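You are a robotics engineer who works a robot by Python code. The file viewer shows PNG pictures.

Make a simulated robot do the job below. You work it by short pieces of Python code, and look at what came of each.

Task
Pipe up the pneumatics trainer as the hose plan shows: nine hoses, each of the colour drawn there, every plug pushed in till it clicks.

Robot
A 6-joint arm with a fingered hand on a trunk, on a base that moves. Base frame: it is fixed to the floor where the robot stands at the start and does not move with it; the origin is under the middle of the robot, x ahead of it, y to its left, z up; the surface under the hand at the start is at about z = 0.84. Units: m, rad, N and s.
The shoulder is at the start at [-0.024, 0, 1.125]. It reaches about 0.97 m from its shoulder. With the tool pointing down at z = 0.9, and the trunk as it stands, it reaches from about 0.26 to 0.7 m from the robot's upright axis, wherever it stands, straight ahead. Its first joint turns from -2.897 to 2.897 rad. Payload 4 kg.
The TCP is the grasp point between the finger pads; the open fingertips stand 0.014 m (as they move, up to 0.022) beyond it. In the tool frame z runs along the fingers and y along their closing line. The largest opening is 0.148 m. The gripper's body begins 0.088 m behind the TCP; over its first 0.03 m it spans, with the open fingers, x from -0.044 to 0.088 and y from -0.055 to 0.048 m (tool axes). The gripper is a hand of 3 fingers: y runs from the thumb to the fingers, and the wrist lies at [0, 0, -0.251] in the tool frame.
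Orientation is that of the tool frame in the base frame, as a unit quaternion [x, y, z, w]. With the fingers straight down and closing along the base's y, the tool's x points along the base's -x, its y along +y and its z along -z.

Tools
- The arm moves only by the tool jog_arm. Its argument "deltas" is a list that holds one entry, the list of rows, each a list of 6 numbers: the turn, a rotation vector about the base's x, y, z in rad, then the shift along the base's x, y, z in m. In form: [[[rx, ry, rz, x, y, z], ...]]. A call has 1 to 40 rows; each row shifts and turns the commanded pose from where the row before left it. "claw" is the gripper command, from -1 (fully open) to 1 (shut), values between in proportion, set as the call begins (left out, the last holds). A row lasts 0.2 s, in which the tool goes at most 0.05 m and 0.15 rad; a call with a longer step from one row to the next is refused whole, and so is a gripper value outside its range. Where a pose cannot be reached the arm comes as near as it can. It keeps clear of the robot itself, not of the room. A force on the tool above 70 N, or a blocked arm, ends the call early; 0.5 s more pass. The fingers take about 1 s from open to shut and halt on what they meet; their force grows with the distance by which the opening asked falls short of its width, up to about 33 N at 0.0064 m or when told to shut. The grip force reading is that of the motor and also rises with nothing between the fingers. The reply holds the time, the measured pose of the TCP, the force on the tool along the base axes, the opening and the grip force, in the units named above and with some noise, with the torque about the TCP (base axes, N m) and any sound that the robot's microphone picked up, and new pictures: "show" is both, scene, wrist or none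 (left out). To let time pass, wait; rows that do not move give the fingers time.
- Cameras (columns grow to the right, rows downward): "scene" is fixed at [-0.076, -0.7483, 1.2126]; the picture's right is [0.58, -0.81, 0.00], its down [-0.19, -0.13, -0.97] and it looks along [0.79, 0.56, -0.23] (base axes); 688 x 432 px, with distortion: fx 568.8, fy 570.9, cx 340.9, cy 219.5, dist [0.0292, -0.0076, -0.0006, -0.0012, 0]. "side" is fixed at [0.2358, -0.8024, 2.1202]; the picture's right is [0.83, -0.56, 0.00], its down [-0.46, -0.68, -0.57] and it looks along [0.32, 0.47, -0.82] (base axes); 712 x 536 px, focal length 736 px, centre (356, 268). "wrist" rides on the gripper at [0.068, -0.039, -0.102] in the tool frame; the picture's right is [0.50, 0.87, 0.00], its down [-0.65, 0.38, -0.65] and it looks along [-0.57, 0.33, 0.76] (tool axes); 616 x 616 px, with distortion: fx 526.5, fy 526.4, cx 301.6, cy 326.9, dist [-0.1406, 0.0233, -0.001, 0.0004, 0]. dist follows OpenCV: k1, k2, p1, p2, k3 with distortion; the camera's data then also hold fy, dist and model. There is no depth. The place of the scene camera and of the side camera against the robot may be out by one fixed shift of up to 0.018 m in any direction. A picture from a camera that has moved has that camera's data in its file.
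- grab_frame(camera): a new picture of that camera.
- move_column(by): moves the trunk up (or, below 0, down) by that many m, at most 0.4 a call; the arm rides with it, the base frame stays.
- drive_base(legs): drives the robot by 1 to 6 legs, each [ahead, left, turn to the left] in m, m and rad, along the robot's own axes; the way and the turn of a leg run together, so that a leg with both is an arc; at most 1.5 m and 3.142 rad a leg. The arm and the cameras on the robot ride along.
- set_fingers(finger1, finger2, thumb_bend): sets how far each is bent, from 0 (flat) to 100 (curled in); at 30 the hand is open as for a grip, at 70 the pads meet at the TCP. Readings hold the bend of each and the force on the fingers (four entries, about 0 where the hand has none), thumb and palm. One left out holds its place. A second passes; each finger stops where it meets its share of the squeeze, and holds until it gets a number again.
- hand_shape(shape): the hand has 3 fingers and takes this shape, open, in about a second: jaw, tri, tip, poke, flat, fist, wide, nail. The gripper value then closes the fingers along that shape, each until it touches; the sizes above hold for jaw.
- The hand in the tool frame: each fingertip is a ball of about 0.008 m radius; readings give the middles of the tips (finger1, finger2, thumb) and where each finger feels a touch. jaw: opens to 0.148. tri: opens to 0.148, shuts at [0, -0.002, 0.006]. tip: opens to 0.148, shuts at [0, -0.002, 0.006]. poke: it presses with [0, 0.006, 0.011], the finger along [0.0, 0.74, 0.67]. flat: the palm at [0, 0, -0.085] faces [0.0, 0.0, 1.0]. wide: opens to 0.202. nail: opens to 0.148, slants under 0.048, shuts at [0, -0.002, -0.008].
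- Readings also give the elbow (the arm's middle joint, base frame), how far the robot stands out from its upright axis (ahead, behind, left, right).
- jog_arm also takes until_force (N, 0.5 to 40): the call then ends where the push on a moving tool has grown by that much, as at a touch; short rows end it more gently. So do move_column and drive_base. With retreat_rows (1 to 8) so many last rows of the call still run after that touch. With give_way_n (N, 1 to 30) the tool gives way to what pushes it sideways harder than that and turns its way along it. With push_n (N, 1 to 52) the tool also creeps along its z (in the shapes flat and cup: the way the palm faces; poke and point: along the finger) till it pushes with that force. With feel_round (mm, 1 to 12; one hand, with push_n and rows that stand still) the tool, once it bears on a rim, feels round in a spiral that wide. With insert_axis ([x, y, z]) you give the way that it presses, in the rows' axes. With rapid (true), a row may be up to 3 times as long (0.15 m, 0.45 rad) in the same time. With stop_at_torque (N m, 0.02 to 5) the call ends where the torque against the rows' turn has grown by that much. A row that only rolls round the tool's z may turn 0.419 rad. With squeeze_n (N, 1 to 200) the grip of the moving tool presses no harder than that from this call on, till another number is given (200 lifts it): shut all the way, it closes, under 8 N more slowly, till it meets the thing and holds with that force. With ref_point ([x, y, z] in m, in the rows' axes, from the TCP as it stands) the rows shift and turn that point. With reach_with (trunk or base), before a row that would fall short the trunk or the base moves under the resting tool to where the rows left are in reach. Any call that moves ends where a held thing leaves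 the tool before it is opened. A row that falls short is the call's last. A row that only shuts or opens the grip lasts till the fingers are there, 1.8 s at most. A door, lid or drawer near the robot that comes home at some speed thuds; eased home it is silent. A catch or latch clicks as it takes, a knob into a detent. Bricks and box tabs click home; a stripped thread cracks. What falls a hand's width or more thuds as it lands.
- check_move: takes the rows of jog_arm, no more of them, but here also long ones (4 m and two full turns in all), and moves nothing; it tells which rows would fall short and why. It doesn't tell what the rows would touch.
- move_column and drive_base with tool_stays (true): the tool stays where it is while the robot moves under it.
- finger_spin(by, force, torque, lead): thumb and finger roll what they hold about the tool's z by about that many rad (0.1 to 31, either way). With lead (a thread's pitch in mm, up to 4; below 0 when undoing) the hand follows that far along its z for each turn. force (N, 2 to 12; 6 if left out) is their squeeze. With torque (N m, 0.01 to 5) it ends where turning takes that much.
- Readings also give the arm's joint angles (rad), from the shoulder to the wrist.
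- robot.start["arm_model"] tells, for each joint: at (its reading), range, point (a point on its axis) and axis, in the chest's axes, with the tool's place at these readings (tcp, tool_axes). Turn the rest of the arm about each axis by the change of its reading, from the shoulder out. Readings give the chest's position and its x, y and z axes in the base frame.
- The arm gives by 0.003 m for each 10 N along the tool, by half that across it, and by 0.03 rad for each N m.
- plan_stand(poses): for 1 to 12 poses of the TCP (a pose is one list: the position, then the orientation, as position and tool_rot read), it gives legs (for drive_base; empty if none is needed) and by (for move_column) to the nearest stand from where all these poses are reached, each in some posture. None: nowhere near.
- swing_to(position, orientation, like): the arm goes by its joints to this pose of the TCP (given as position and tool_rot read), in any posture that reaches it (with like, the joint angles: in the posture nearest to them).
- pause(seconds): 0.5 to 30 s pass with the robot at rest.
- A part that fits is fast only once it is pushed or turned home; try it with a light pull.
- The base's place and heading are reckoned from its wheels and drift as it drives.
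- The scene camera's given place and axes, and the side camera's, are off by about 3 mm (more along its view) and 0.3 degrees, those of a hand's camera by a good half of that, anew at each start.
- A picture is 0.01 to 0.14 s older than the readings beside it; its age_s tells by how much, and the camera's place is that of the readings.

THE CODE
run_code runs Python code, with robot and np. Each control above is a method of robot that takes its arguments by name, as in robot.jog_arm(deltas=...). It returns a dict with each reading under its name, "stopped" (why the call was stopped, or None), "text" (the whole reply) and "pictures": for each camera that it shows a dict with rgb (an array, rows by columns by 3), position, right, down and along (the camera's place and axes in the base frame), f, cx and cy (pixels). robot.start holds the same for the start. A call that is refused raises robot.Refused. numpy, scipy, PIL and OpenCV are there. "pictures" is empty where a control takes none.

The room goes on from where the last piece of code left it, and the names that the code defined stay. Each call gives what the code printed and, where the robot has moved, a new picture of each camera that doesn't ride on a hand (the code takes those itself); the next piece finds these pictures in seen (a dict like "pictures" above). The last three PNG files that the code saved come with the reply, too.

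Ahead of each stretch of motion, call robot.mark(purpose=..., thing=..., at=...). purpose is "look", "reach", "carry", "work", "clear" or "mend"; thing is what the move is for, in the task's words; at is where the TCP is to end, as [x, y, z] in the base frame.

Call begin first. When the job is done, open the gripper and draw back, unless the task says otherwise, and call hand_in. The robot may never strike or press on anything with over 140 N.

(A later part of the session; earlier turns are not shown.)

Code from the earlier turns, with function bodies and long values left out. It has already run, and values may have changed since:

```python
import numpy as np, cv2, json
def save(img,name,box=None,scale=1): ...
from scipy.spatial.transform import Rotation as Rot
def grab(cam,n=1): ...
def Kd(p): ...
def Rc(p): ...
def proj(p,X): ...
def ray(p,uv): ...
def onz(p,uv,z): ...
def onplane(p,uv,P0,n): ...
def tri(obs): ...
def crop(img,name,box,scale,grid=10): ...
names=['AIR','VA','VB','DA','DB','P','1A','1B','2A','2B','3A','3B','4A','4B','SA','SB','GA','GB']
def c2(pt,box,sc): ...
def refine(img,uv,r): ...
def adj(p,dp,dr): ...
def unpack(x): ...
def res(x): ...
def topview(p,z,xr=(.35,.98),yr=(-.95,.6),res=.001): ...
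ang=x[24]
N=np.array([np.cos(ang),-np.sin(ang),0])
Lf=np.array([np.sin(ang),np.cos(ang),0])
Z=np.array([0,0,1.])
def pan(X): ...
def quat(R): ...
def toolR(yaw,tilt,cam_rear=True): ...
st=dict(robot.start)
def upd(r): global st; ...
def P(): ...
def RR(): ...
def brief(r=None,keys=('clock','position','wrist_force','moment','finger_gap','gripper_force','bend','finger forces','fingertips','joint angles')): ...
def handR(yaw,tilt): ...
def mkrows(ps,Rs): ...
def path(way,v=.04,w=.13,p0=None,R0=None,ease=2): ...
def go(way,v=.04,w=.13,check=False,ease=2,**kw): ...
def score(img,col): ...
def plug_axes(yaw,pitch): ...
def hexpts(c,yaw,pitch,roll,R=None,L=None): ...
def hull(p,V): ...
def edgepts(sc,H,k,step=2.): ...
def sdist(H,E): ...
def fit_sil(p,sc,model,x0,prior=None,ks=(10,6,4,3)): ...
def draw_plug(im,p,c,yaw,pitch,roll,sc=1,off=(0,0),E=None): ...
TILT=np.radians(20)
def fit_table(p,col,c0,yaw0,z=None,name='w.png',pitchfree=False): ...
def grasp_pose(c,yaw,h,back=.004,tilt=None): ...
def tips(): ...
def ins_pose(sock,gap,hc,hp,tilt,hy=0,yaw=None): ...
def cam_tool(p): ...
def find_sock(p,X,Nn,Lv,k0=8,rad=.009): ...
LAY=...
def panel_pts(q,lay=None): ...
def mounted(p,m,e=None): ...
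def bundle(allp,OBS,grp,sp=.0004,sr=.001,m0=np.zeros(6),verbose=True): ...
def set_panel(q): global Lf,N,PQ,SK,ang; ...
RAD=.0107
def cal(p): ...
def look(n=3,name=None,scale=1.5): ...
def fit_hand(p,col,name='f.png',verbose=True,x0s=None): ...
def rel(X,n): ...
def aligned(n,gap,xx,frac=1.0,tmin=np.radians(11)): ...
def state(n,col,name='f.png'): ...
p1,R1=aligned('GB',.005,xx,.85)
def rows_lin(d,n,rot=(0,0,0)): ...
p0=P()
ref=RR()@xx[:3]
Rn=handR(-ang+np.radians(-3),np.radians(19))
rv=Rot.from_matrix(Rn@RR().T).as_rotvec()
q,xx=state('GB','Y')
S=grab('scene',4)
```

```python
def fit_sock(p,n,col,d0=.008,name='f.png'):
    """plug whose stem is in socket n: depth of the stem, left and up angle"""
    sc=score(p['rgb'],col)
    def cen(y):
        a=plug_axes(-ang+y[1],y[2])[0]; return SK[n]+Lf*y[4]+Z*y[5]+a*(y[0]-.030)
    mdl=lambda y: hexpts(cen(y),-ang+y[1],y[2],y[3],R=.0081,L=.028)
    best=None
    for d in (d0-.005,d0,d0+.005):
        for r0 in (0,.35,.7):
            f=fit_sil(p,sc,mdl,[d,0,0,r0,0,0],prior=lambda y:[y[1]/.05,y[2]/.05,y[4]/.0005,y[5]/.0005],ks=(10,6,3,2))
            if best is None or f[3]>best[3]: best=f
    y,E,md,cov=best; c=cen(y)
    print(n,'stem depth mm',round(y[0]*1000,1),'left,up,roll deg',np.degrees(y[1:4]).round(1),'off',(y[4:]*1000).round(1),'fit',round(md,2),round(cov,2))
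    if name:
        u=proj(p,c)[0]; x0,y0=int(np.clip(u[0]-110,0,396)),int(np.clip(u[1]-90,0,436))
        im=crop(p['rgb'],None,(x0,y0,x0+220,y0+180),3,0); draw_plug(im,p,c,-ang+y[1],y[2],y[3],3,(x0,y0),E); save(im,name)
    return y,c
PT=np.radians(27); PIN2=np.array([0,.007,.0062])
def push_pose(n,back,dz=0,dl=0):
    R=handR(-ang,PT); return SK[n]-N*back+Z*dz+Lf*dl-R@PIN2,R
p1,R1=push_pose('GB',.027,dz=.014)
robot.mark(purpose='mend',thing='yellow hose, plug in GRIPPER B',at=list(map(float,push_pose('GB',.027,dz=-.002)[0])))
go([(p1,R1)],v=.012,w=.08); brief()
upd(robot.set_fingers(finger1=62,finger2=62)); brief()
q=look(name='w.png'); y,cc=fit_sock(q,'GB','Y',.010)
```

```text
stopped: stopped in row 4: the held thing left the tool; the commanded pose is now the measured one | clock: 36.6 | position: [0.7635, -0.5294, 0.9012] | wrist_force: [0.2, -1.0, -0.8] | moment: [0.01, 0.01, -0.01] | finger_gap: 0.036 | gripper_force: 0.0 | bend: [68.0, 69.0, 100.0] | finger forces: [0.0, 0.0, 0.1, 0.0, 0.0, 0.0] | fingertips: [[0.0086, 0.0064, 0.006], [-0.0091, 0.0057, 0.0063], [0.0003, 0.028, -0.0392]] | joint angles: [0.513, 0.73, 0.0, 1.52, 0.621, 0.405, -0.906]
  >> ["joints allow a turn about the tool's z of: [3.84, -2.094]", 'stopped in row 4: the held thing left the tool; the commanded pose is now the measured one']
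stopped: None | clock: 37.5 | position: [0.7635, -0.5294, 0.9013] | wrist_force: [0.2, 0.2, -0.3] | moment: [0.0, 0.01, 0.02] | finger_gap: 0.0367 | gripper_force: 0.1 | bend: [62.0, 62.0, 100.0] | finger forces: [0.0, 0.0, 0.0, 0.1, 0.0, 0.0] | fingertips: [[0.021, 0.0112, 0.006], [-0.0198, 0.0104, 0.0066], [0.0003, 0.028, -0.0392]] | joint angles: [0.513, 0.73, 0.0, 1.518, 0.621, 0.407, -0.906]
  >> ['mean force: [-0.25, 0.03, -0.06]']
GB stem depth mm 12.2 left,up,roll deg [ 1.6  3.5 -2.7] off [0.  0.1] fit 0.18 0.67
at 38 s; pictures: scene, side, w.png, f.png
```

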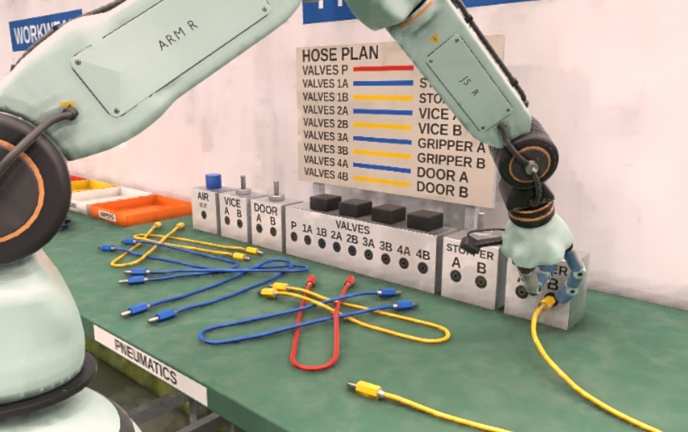

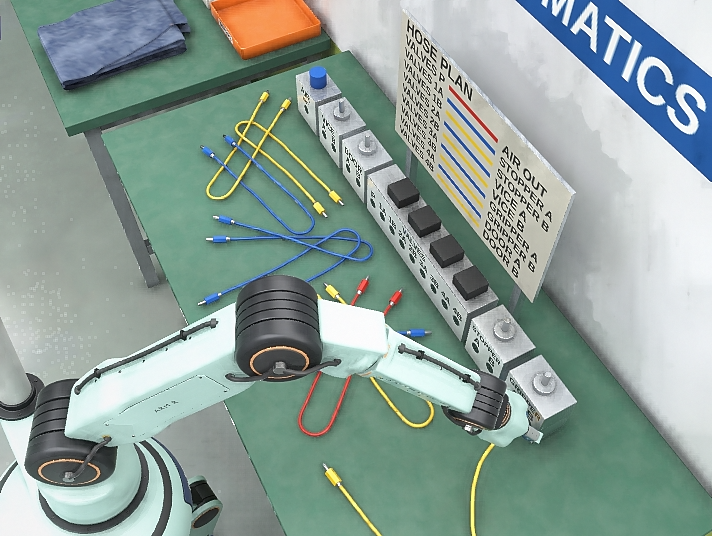

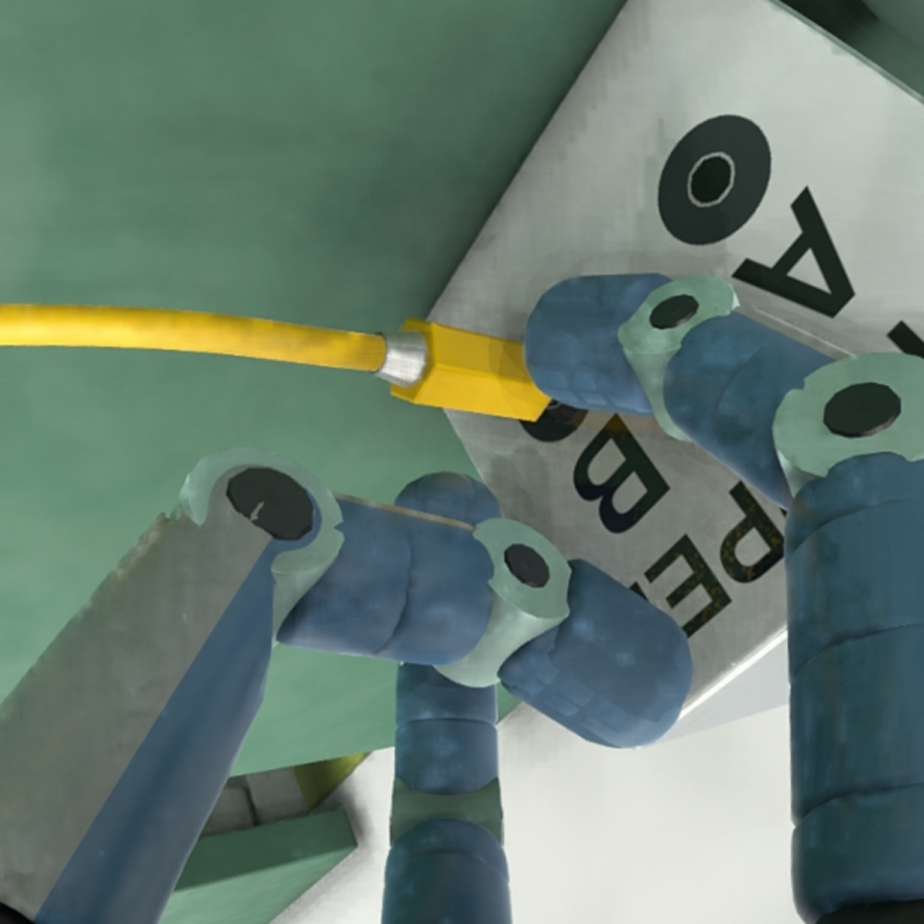

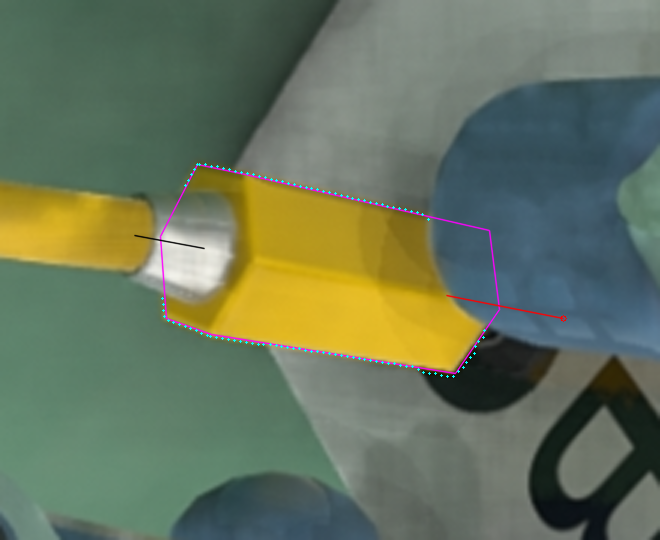

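```python
p1,R1=push_pose('GB',.024,dz=-.003)
go([(p1,R1)],v=.01); print(rel(tips()[:2].mean(0),'GB'))
upd(robot.set_fingers(finger1=70,finger2=70)); brief(); print(rel(tips()[:2].mean(0),'GB'))
q=look(name='w.png'); y,cc=fit_sock(q,'GB','Y',.012)
```

```text
[-0.0233  0.0001 -0.0012]
stopped: None | clock: 39.9 | position: [0.7624, -0.5301, 0.8831] | wrist_force: [2.8, -2.7, -0.2] | moment: [0.03, 0.01, -0.04] | finger_gap: 0.039 | gripper_force: 8.5 | bend: [68.0, 69.0, 100.0] | finger forces: [7.2, 10.0, 0.1, 0.0, 0.1, 0.0] | fingertips: [[0.0107, 0.002, 0.0082], [-0.0082, 0.0032, 0.0076], [0.0003, 0.028, -0.0392]] | joint angles: [0.51, 0.757, 0.0, 1.527, 0.675, 0.367, -0.963]
  >> ['mean force: [1.11, -0.65, -0.04]', 'touch: [[0.0061, 0.0023, 0.0048], [-0.003, 0.0055, 0.0051], -]']
[-0.0284 -0.0005 -0.0077]
GB stem depth mm 13.8 left,up,roll deg [ 2.3  1.9 -2.7] off [-2.6 -1.3] fit 0.21 0.46
at 40 s; pictures: scene, side, w.png, f.png
```

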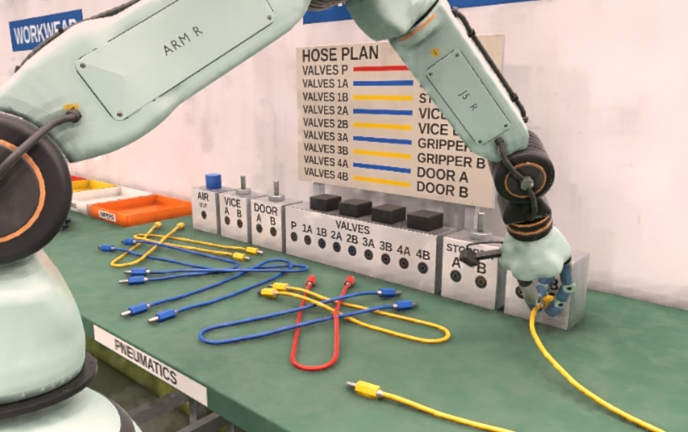

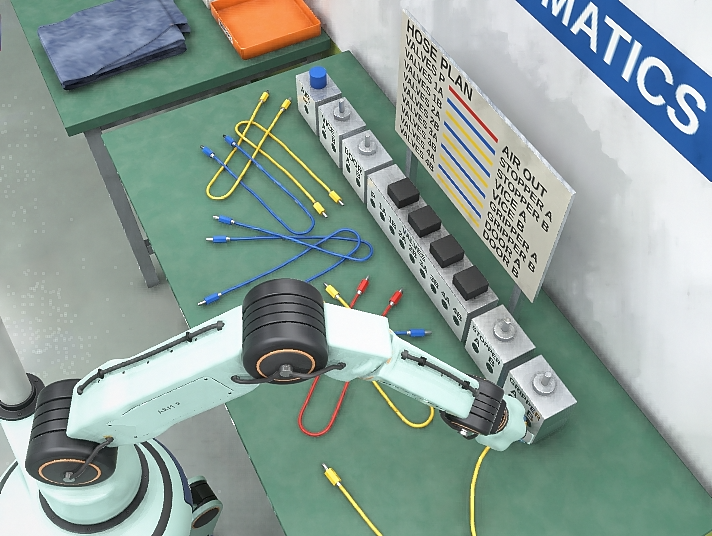

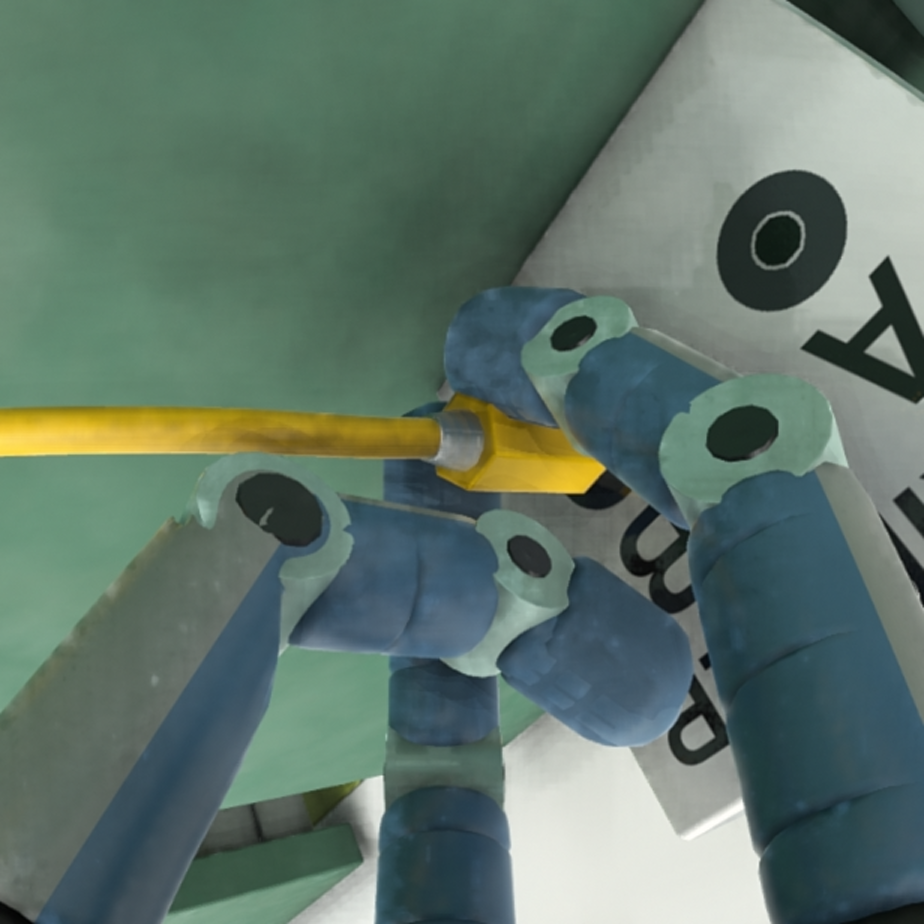

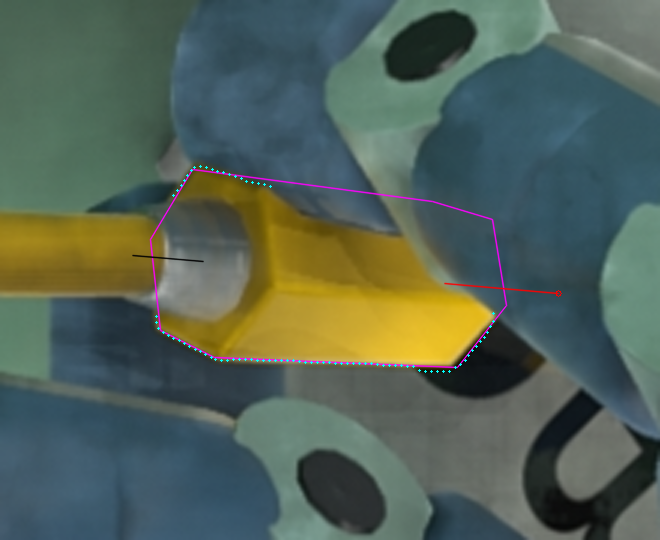

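```python
def rep():
    t=tips(); f=np.array(st['wrist_force']); print('   tips rel',(rel(t[:2].mean(0),CUR)*1000).round(1),'thumb',(rel(t[2],CUR)*1000).round(1),'F(N,L,Z)',(f@np.array([N,Lf,Z]).T).round(1))
CUR='GB'
robot.mark(purpose='work',thing='yellow hose, plug into GRIPPER B',at=list(map(float,P()+N*.012)))
upd(robot.jog_arm(deltas=[rows_lin(N*.014+Z*.002,7)],until_force=18)); brief(); rep()
q=look(name='w.png'); y,cc=fit_sock(q,'GB','Y',.014)
```

```text
stopped: None | clock: 41.8 | position: [0.7741, -0.5292, 0.8829] | wrist_force: [-5.5, -0.3, -3.5] | moment: [0.05, 0.03, -0.09] | finger_gap: 0.0392 | gripper_force: 6.6 | bend: [72.0, 64.0, 100.0] | finger forces: [6.3, 8.4, 0.1, 0.1, 0.1, 0.0] | fingertips: [[0.0066, -0.0053, 0.0051], [-0.013, 0.0111, 0.0084], [0.0003, 0.028, -0.0392]] | joint angles: [0.499, 0.784, 0.0, 1.473, 0.611, 0.393, -0.887]
  >> ['touch: [[0.0035, -0.0026, 0.0005], [-0.0088, 0.0137, 0.006], -]', "joints allow a turn about the tool's z of: [3.84, -2.094]"]
   tips rel [-17.1  -2.7  -6.8] thumb [-15.3   0.9  45.6] F(N,L,Z) [-5.4 -0.9 -3.5]
GB stem depth mm 12.0 left,up,roll deg [  1.   -1.6 108.4] off [-2.3  0.6] fit 0.51 0.47
at 42 s; pictures: scene, side, w.png, f.png
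```

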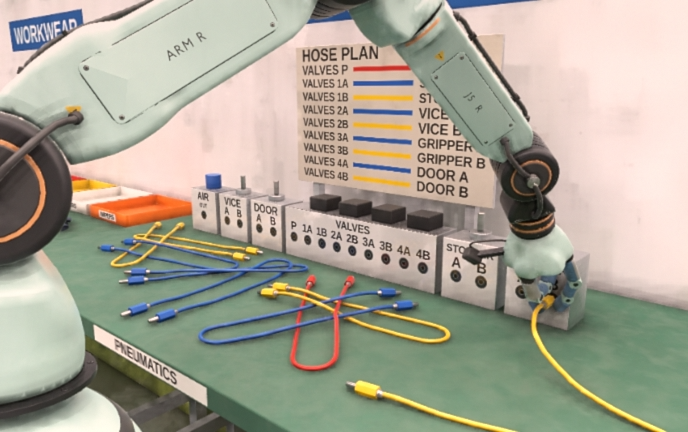

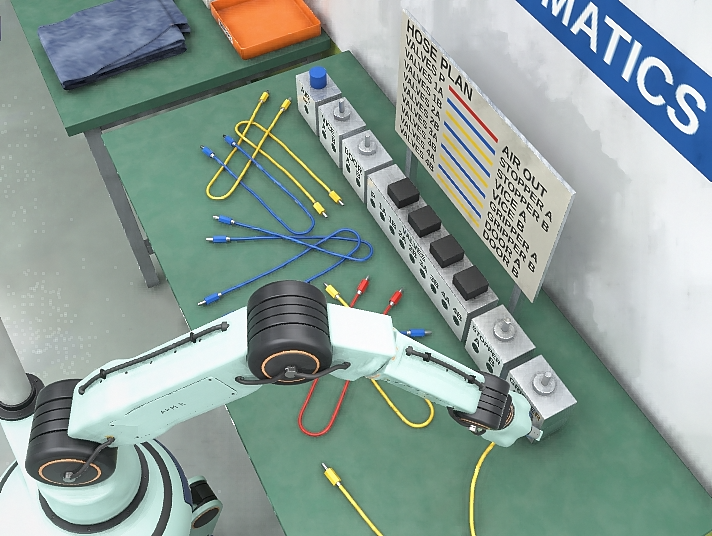

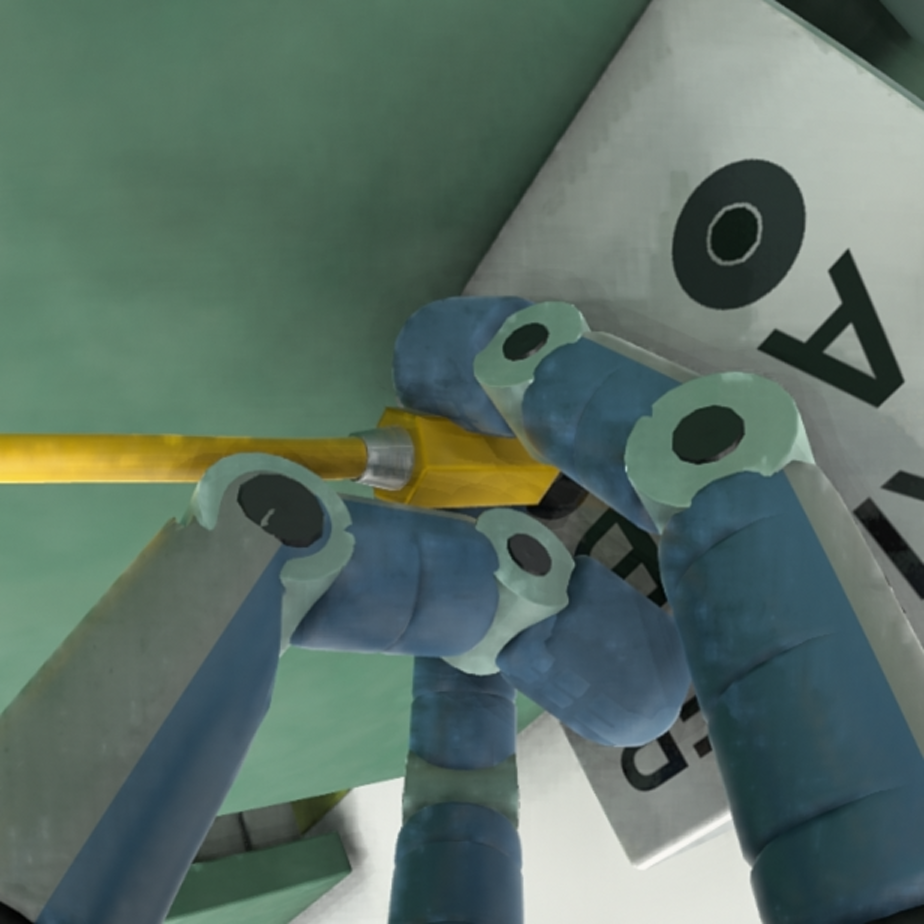

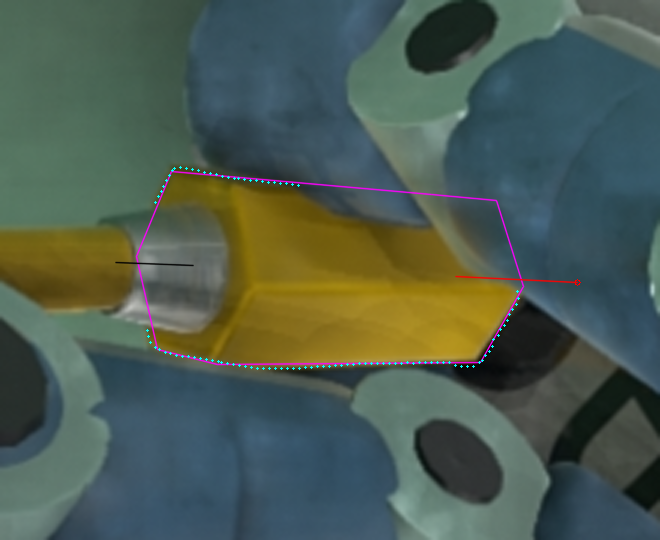

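```python
PIN2=np.array([0,.002,.008])
p1,R1=push_pose('GB',.041,dz=-.001)
robot.mark(purpose='mend',thing='yellow hose, plug in GRIPPER B',at=list(map(float,p1)))
upd(robot.set_fingers(finger1=62,finger2=62)); brief(); rep()
go([(p1,R1)],v=.012); rep()
q=look(); y,cc=fit_sock(q,'GB','Y',.012)
upd(robot.set_fingers(finger1=71,finger2=71)); brief(); rep()
q=look(name='w.png')
S=grab('scene',4); crop(S['rgb'],'a.png',(490,250,600,340),8)
```

```text
stopped: None | clock: 43.1 | position: [0.7729, -0.5334, 0.8882] | wrist_force: [-8.7, -5.6, 3.5] | moment: [-0.05, 0.0, -0.23] | finger_gap: 0.0409 | gripper_force: 6.0 | bend: [63.0, 65.0, 100.0] | finger forces: [0.0, 12.5, 0.1, 0.0, 0.0, 0.0] | fingertips: [[0.021, 0.0039, 0.0073], [-0.01, 0.0118, 0.008], [0.0003, 0.028, -0.0392]] | joint angles: [0.504, 0.775, 0.0, 1.48, 0.639, 0.387, -0.92]
  >> ['mean force: [-5.84, -1.5, -0.47]', 'touch: [-, [-0.01, 0.0161, 0.0108], -]']
   tips rel [-13.    1.6   0.1] thumb [-16.8  -3.4  51. ] F(N,L,Z) [-8.  -6.5  3.5]
   tips rel [-30.9   4.4   2. ] thumb [-36.1   4.2  50.7] F(N,L,Z) [ 0.1 -0.3  0.4]
GB stem depth mm 11.3 left,up,roll deg [ 0.1  1.5 -8.3] off [ 0.3 -0.1] fit 0.26 0.8
stopped: None | clock: 45.5 | position: [0.7557, -0.5243, 0.892] | wrist_force: [2.1, 1.4, 7.3] | moment: [-0.07, -0.07, -0.01] | finger_gap: 0.037 | gripper_force: 11.5 | bend: [70.0, 63.0, 100.0] | finger forces: [10.4, 11.6, 0.0, 0.0, 0.1, 0.0] | fingertips: [[0.0061, 0.004, 0.0063], [-0.0163, 0.0061, 0.0097], [0.0003, 0.028, -0.0392]] | joint angles: [0.51, 0.73, 0.0, 1.559, 0.686, 0.374, -0.984]
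  >> ['mean force: [1.34, -0.95, 3.81]', 'touch: [[0.0018, 0.004, 0.0111], [-0.0122, 0.0054, 0.0134], -]']
   tips rel [-33.4  -1.7   2.2] thumb [-34.4   3.7  54.7] F(N,L,Z) [1.9 1.6 7.3]
at 46 s; pictures: scene, side, f.png, w.png, a.png
```

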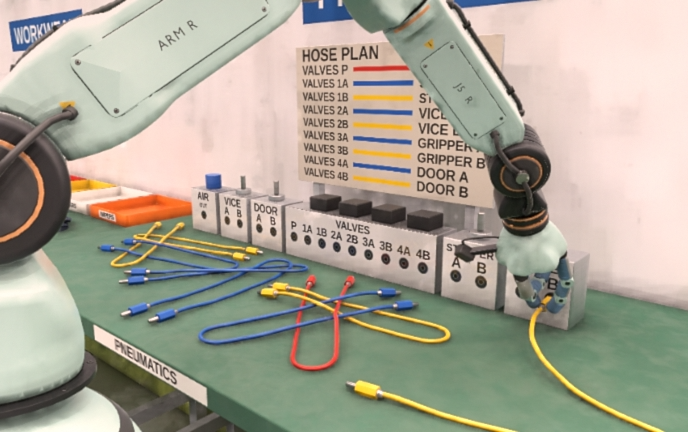

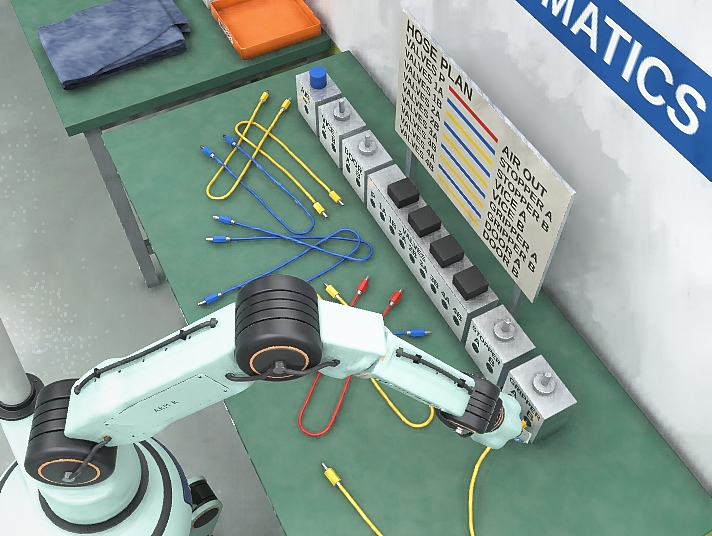

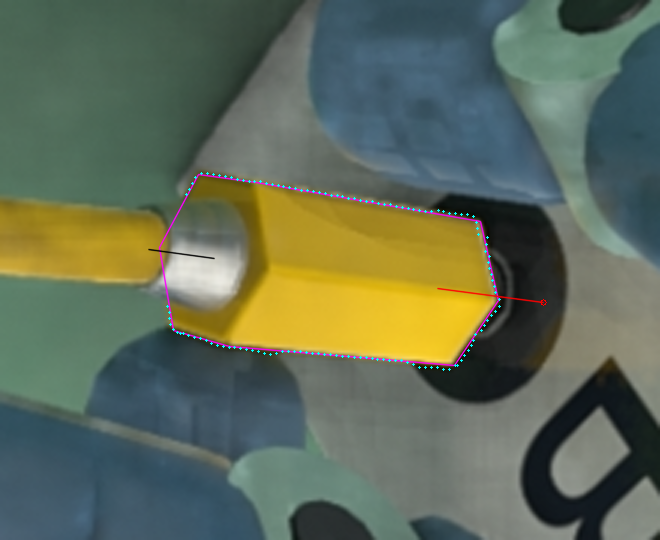

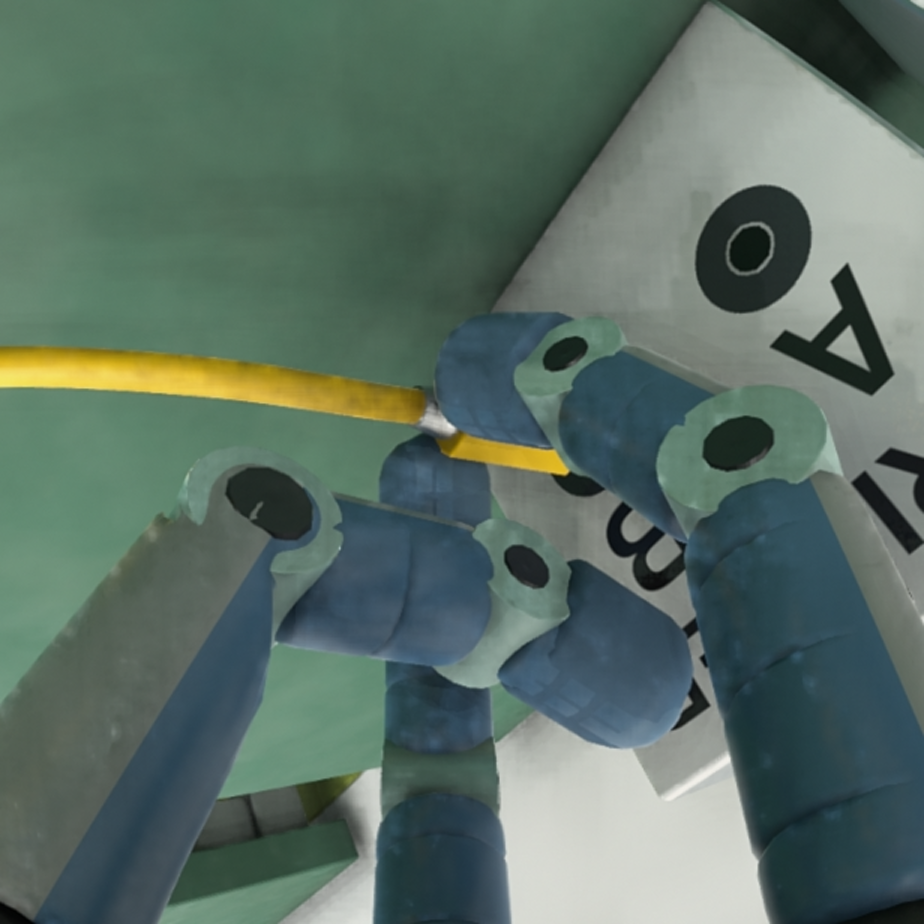

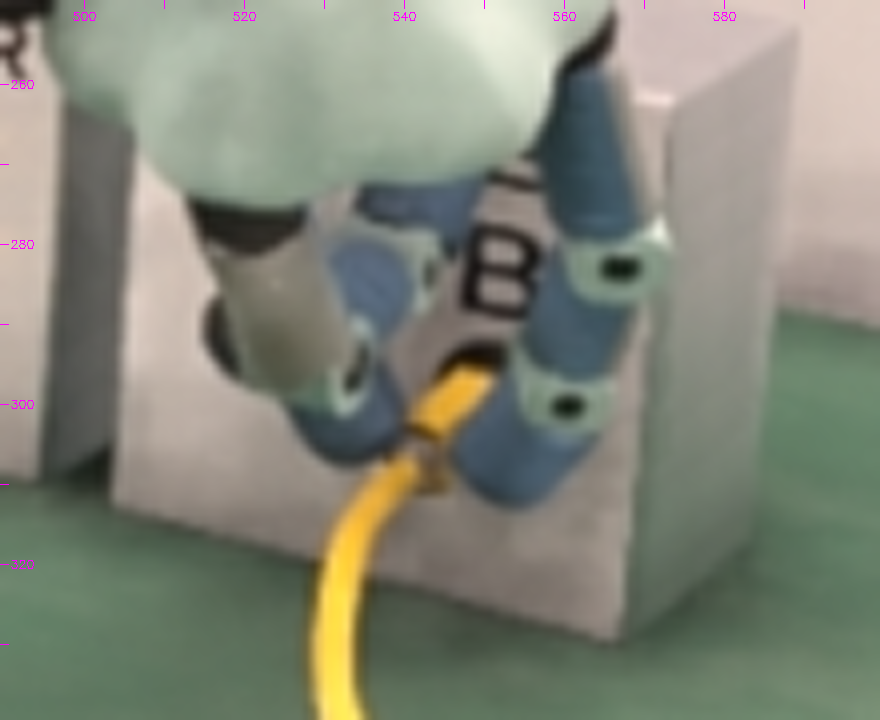

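```python
upd(robot.set_fingers(finger1=63,finger2=63)); brief(); rep()
CMD=[P(),RR()]
def jog(rows,**kw):
    r=upd(robot.jog_arm(deltas=[rows],**kw))
    if r['stopped'] or 'ref_point' in kw or 'push_n' in kw: CMD[:]=[P(),RR()]
    else:
        for w_ in rows: CMD[0]=CMD[0]+np.array(w_[3:]); CMD[1]=Rot.from_rotvec(w_[:3]).as_matrix()@CMD[1]
    return r
def err(): print('   meas-cmd (N,L,Z) mm',((P()-CMD[0])@np.array([N,Lf,Z]).T*1000).round(1),'rot mrad',(Rot.from_matrix(RR()@CMD[1].T).as_rotvec()*1000).round(0))
def go(way,v=.04,w=.13,check=False,ease=2,**kw):
    rows=path(way,v,w,p0=CMD[0],R0=CMD[1],ease=ease)
    if check:
        print(len(rows),'rows',robot.check_move(deltas=[rows[:40]])['text']); return
    for i in range(0,len(rows),40):
        r=jog(rows[i:i+40],**kw)
        if r['stopped']: break
    return r
p1,R1=push_pose('GB',.042,dz=-.001)
go([(p1,R1)],v=.012); rep(); err()
upd(robot.set_fingers(finger1=71,finger2=71)); brief(); rep(); err()
q=look(name='w.png')
S=grab('scene',4); crop(S['rgb'],'a.png',(490,250,600,340),8)
```

```text
stopped: None | clock: 46.6 | position: [0.7547, -0.5241, 0.8888] | wrist_force: [0.3, -1.6, -0.8] | moment: [-0.03, 0.02, -0.02] | finger_gap: 0.0366 | gripper_force: 0.0 | bend: [63.0, 63.0, 100.0] | finger forces: [0.0, 0.2, 0.0, 0.0, 0.0, 0.0] | fingertips: [[0.0185, 0.0108, 0.0061], [-0.019, 0.0105, 0.0059], [0.0003, 0.028, -0.0392]] | joint angles: [0.511, 0.735, 0.0, 1.557, 0.686, 0.377, -0.983]
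  >> ['mean force: [0.36, 0.24, 1.79]']
   tips rel [-30.4   3.2   3.3] thumb [-35.1   3.6  51.5] F(N,L,Z) [ 0.5 -1.6 -0.8]
   tips rel [-36.8   0.2   4. ] thumb [-41.5   0.4  52.2] F(N,L,Z) [-0.1 -0.6 -0.2]
   meas-cmd (N,L,Z) mm [-1.2 -0.1 -0.7] rot mrad [-3. -0.  1.]
stopped: None | clock: 48.9 | position: [0.7486, -0.5265, 0.8898] | wrist_force: [1.0, 0.7, 0.4] | moment: [-0.01, -0.02, 0.03] | finger_gap: 0.0365 | gripper_force: 1.5 | bend: [70.0, 68.0, 100.0] | finger forces: [2.2, 0.1, 0.0, 0.1, 0.0, 0.0] | fingertips: [[0.0067, 0.0027, 0.0062], [-0.0103, 0.0032, 0.0062], [0.0003, 0.028, -0.0392]] | joint angles: [0.515, 0.721, 0.0, 1.585, 0.716, 0.356, -1.012]
  >> ['mean force: [1.08, -1.05, 1.06]', 'touch: [[0.0053, 0.01, 0.0101], -, -]']
   tips rel [-42.9  -1.4   0.7] thumb [-41.3   0.8  52.5] F(N,L,Z) [0.9 0.8 0.4]
   meas-cmd (N,L,Z) mm [-1.   0.4 -0.4] rot mrad [-3. -0.  1.]
at 49 s; pictures: scene, side, w.png, a.png
```

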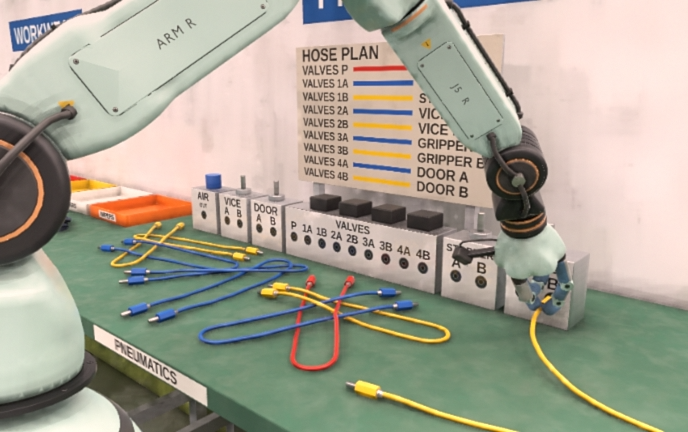

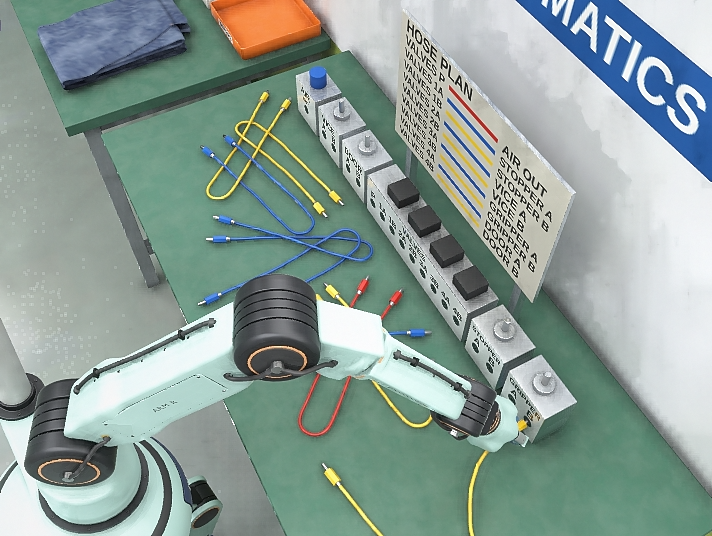

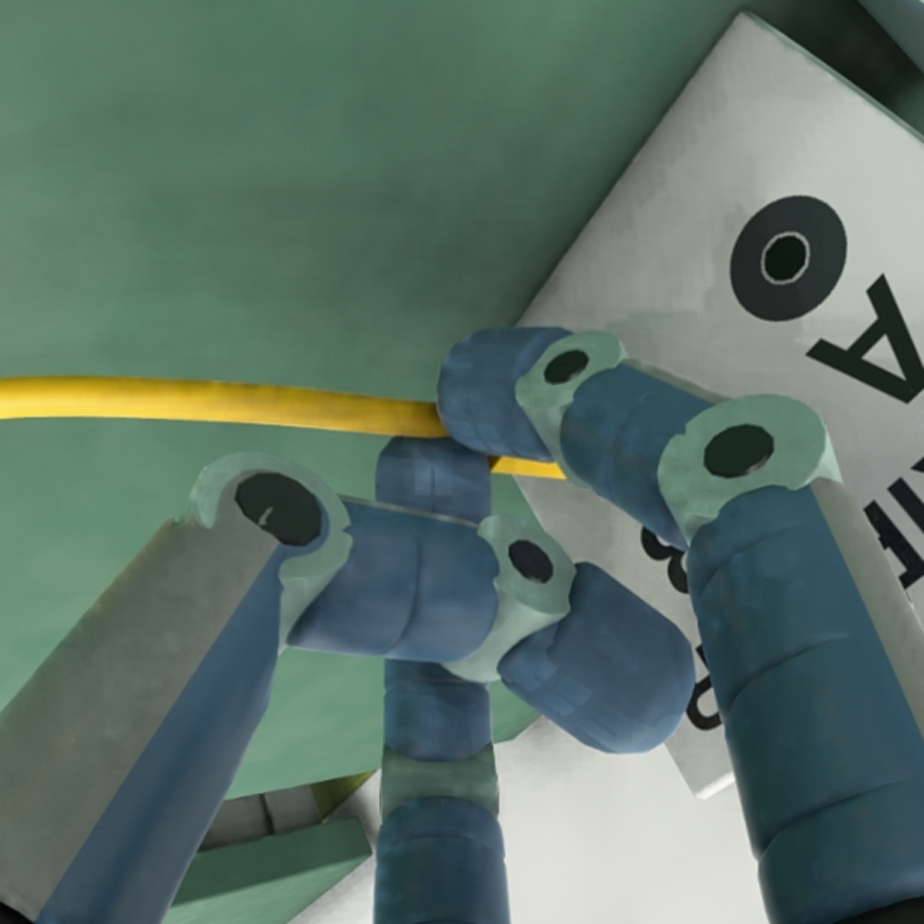

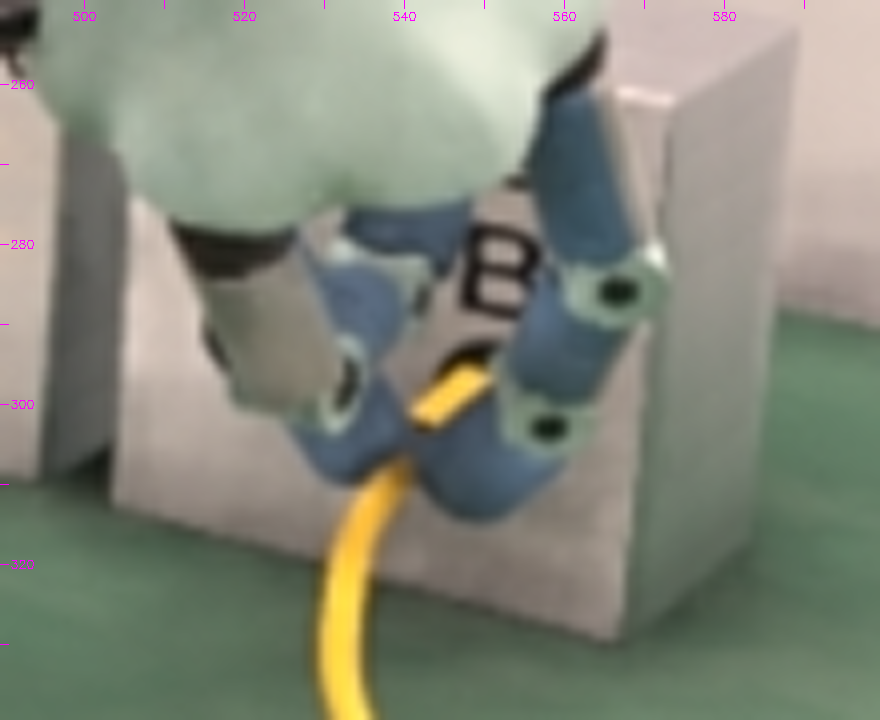

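```python
robot.mark(purpose='work',thing='yellow hose, plug into GRIPPER B',at=list(map(float,P()+N*.016)))
jog(rows_lin(N*.003-Z*.0015,1)+rows_lin(N*.015,6),until_force=20); brief(); rep(); err()
q=look(name='w.png')
S=grab('scene',4); crop(S['rgb'],'a.png',(490,250,600,340),8)
```

```text
stopped: stopped in row 7: the force on the tool changed by as much as was asked; the commanded pose now lies on the row's line, as far along as the tool got | clock: 51.1 | position: [0.7521, -0.5268, 0.888] | wrist_force: [-14.6, 4.6, 2.5] | moment: [0.05, 0.07, 0.13] | finger_gap: 0.037 | gripper_force: 8.7 | bend: [71.0, 69.0, 100.0] | finger forces: [13.5, 4.0, 0.1, 0.1, 0.0, 0.1] | fingertips: [[0.007, 0.003, 0.0045], [-0.0109, 0.0023, 0.0043], [0.0001, 0.0279, -0.04]] | joint angles: [0.515, 0.735, 0.0, 1.555, 0.67, 0.377, -0.965]
  >> ['touch: [[0.0051, 0.0083, 0.0102], [-0.0092, 0.009, 0.0076], -]', "joints allow a turn about the tool's z of: [4.014, -1.92]", "stopped in row 7: the force on the tool changed by as much as was asked; the commanded pose now lies on the row's line, as far along as the tool got"]
   tips rel [-40.5  -1.5   0.3] thumb [-37.7   0.6  51.3] F(N,L,Z) [-15.    3.    2.5]
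   meas-cmd (N,L,Z) mm [0. 0. 0.] rot mrad [0. 0. 0.]
at 51 s; pictures: scene, side, w.png, a.png
```

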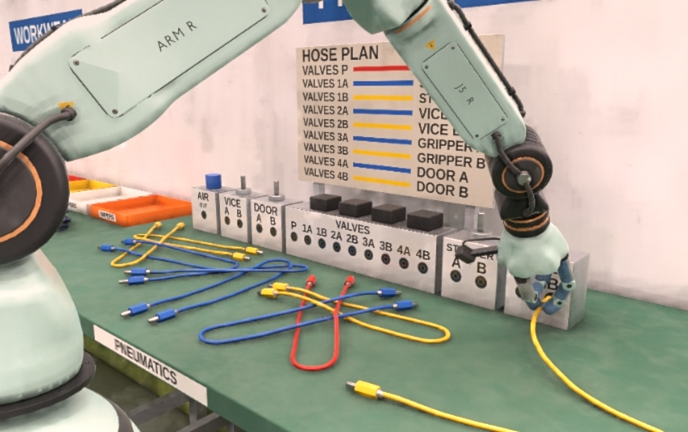

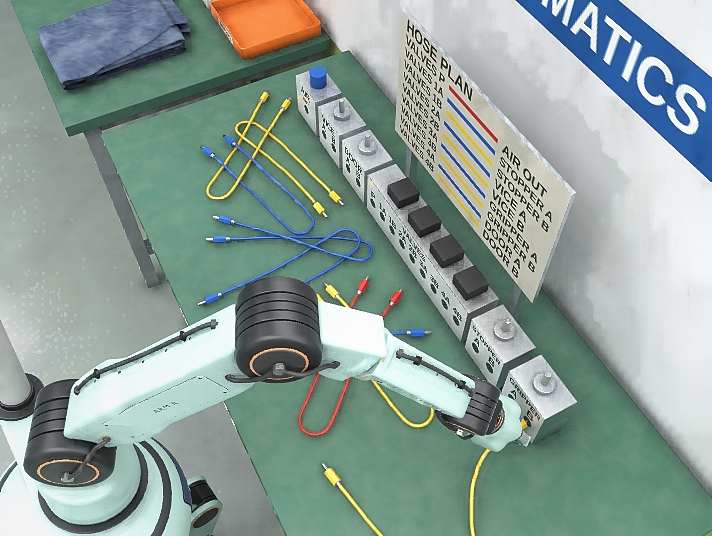

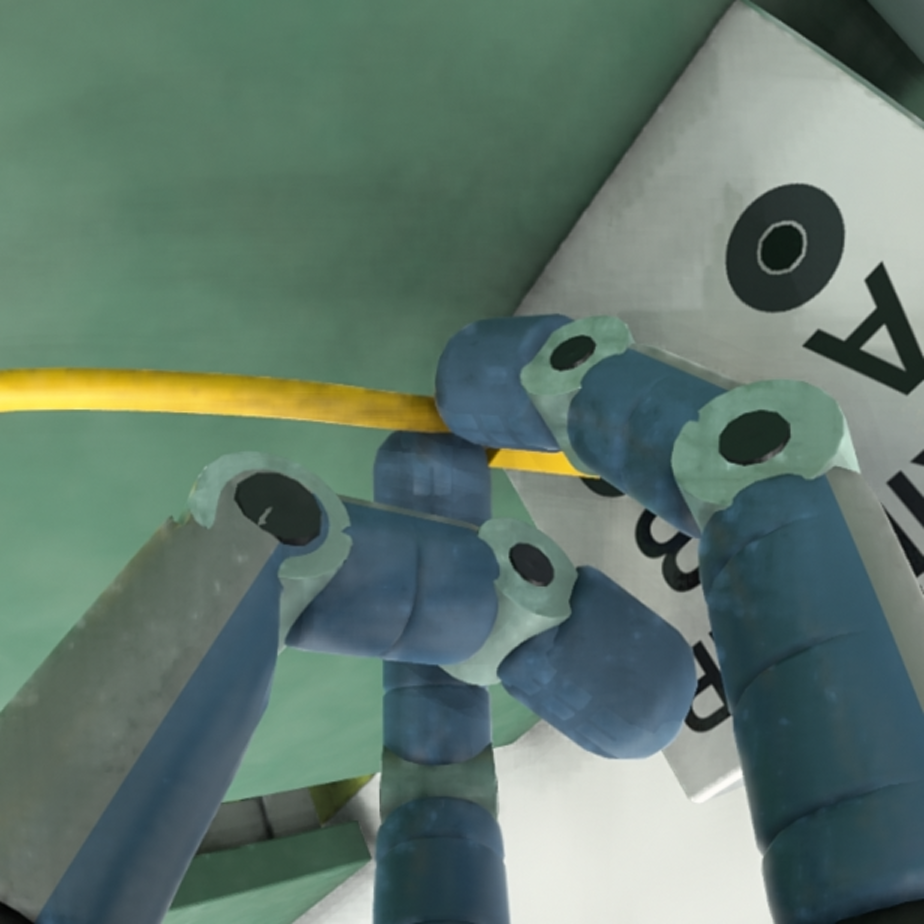

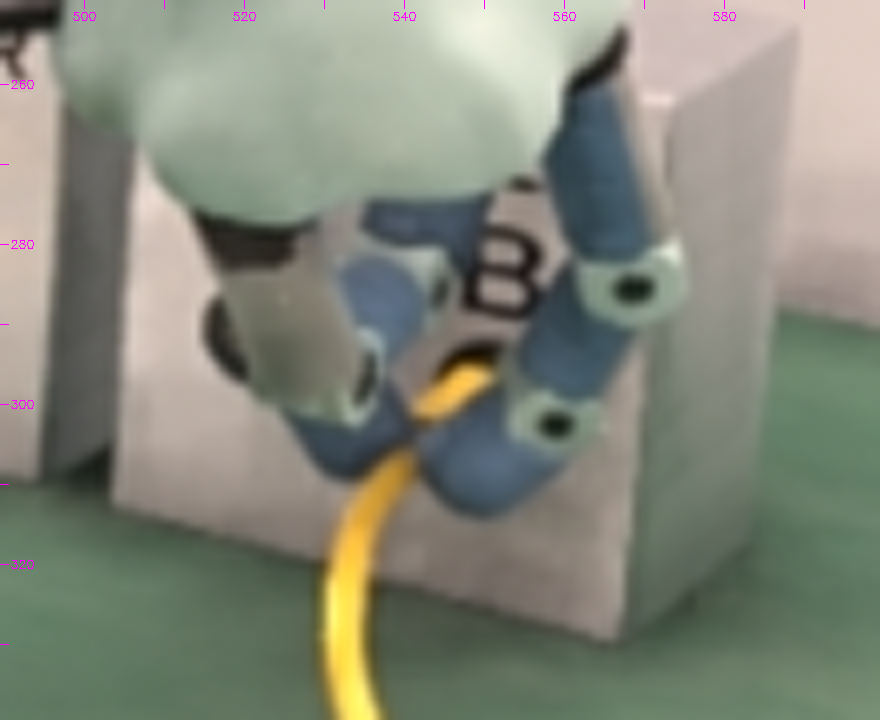

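```python
jog(rows_lin(N*.001+Lf*.0012+Z*.0005,1)+rows_lin(N*.016,8),until_force=18); brief(); rep()
q=look(name='w.png')
S=grab('scene',4); crop(S['rgb'],'a.png',(490,250,600,340),8)
```

```text
stopped: stopped in row 9: the force on the tool changed by as much as was asked; the commanded pose now lies on the row's line, as far along as the tool got | clock: 53.7 | position: [0.759, -0.5273, 0.8895] | wrist_force: [-13.6, -0.2, 2.4] | moment: [0.05, 0.09, -0.02] | finger_gap: 0.0381 | gripper_force: 7.6 | bend: [70.0, 70.0, 100.0] | finger forces: [8.4, 7.5, 0.0, 0.1, 0.0, 0.0] | fingertips: [[0.0078, -0.0001, 0.0052], [-0.0093, 0.0006, 0.0053], [-0.0005, 0.0289, -0.0393]] | joint angles: [0.51, 0.747, 0.0, 1.524, 0.641, 0.391, -0.927]
  >> ['touch: [[0.0066, 0.0055, 0.009], [-0.0063, 0.0059, 0.0097], -]', "joints allow a turn about the tool's z of: [3.84, -2.094]", 'heard: snap', "stopped in row 9: the force on the tool changed by as much as was asked; the commanded pose now lies on the row's line, as far along as the tool got"]
   tips rel [-35.4  -0.   -0. ] thumb [-29.6   0.1  52.6] F(N,L,Z) [-13.5  -1.7   2.4]
at 54 s; pictures: scene, side, w.png, a.png
```

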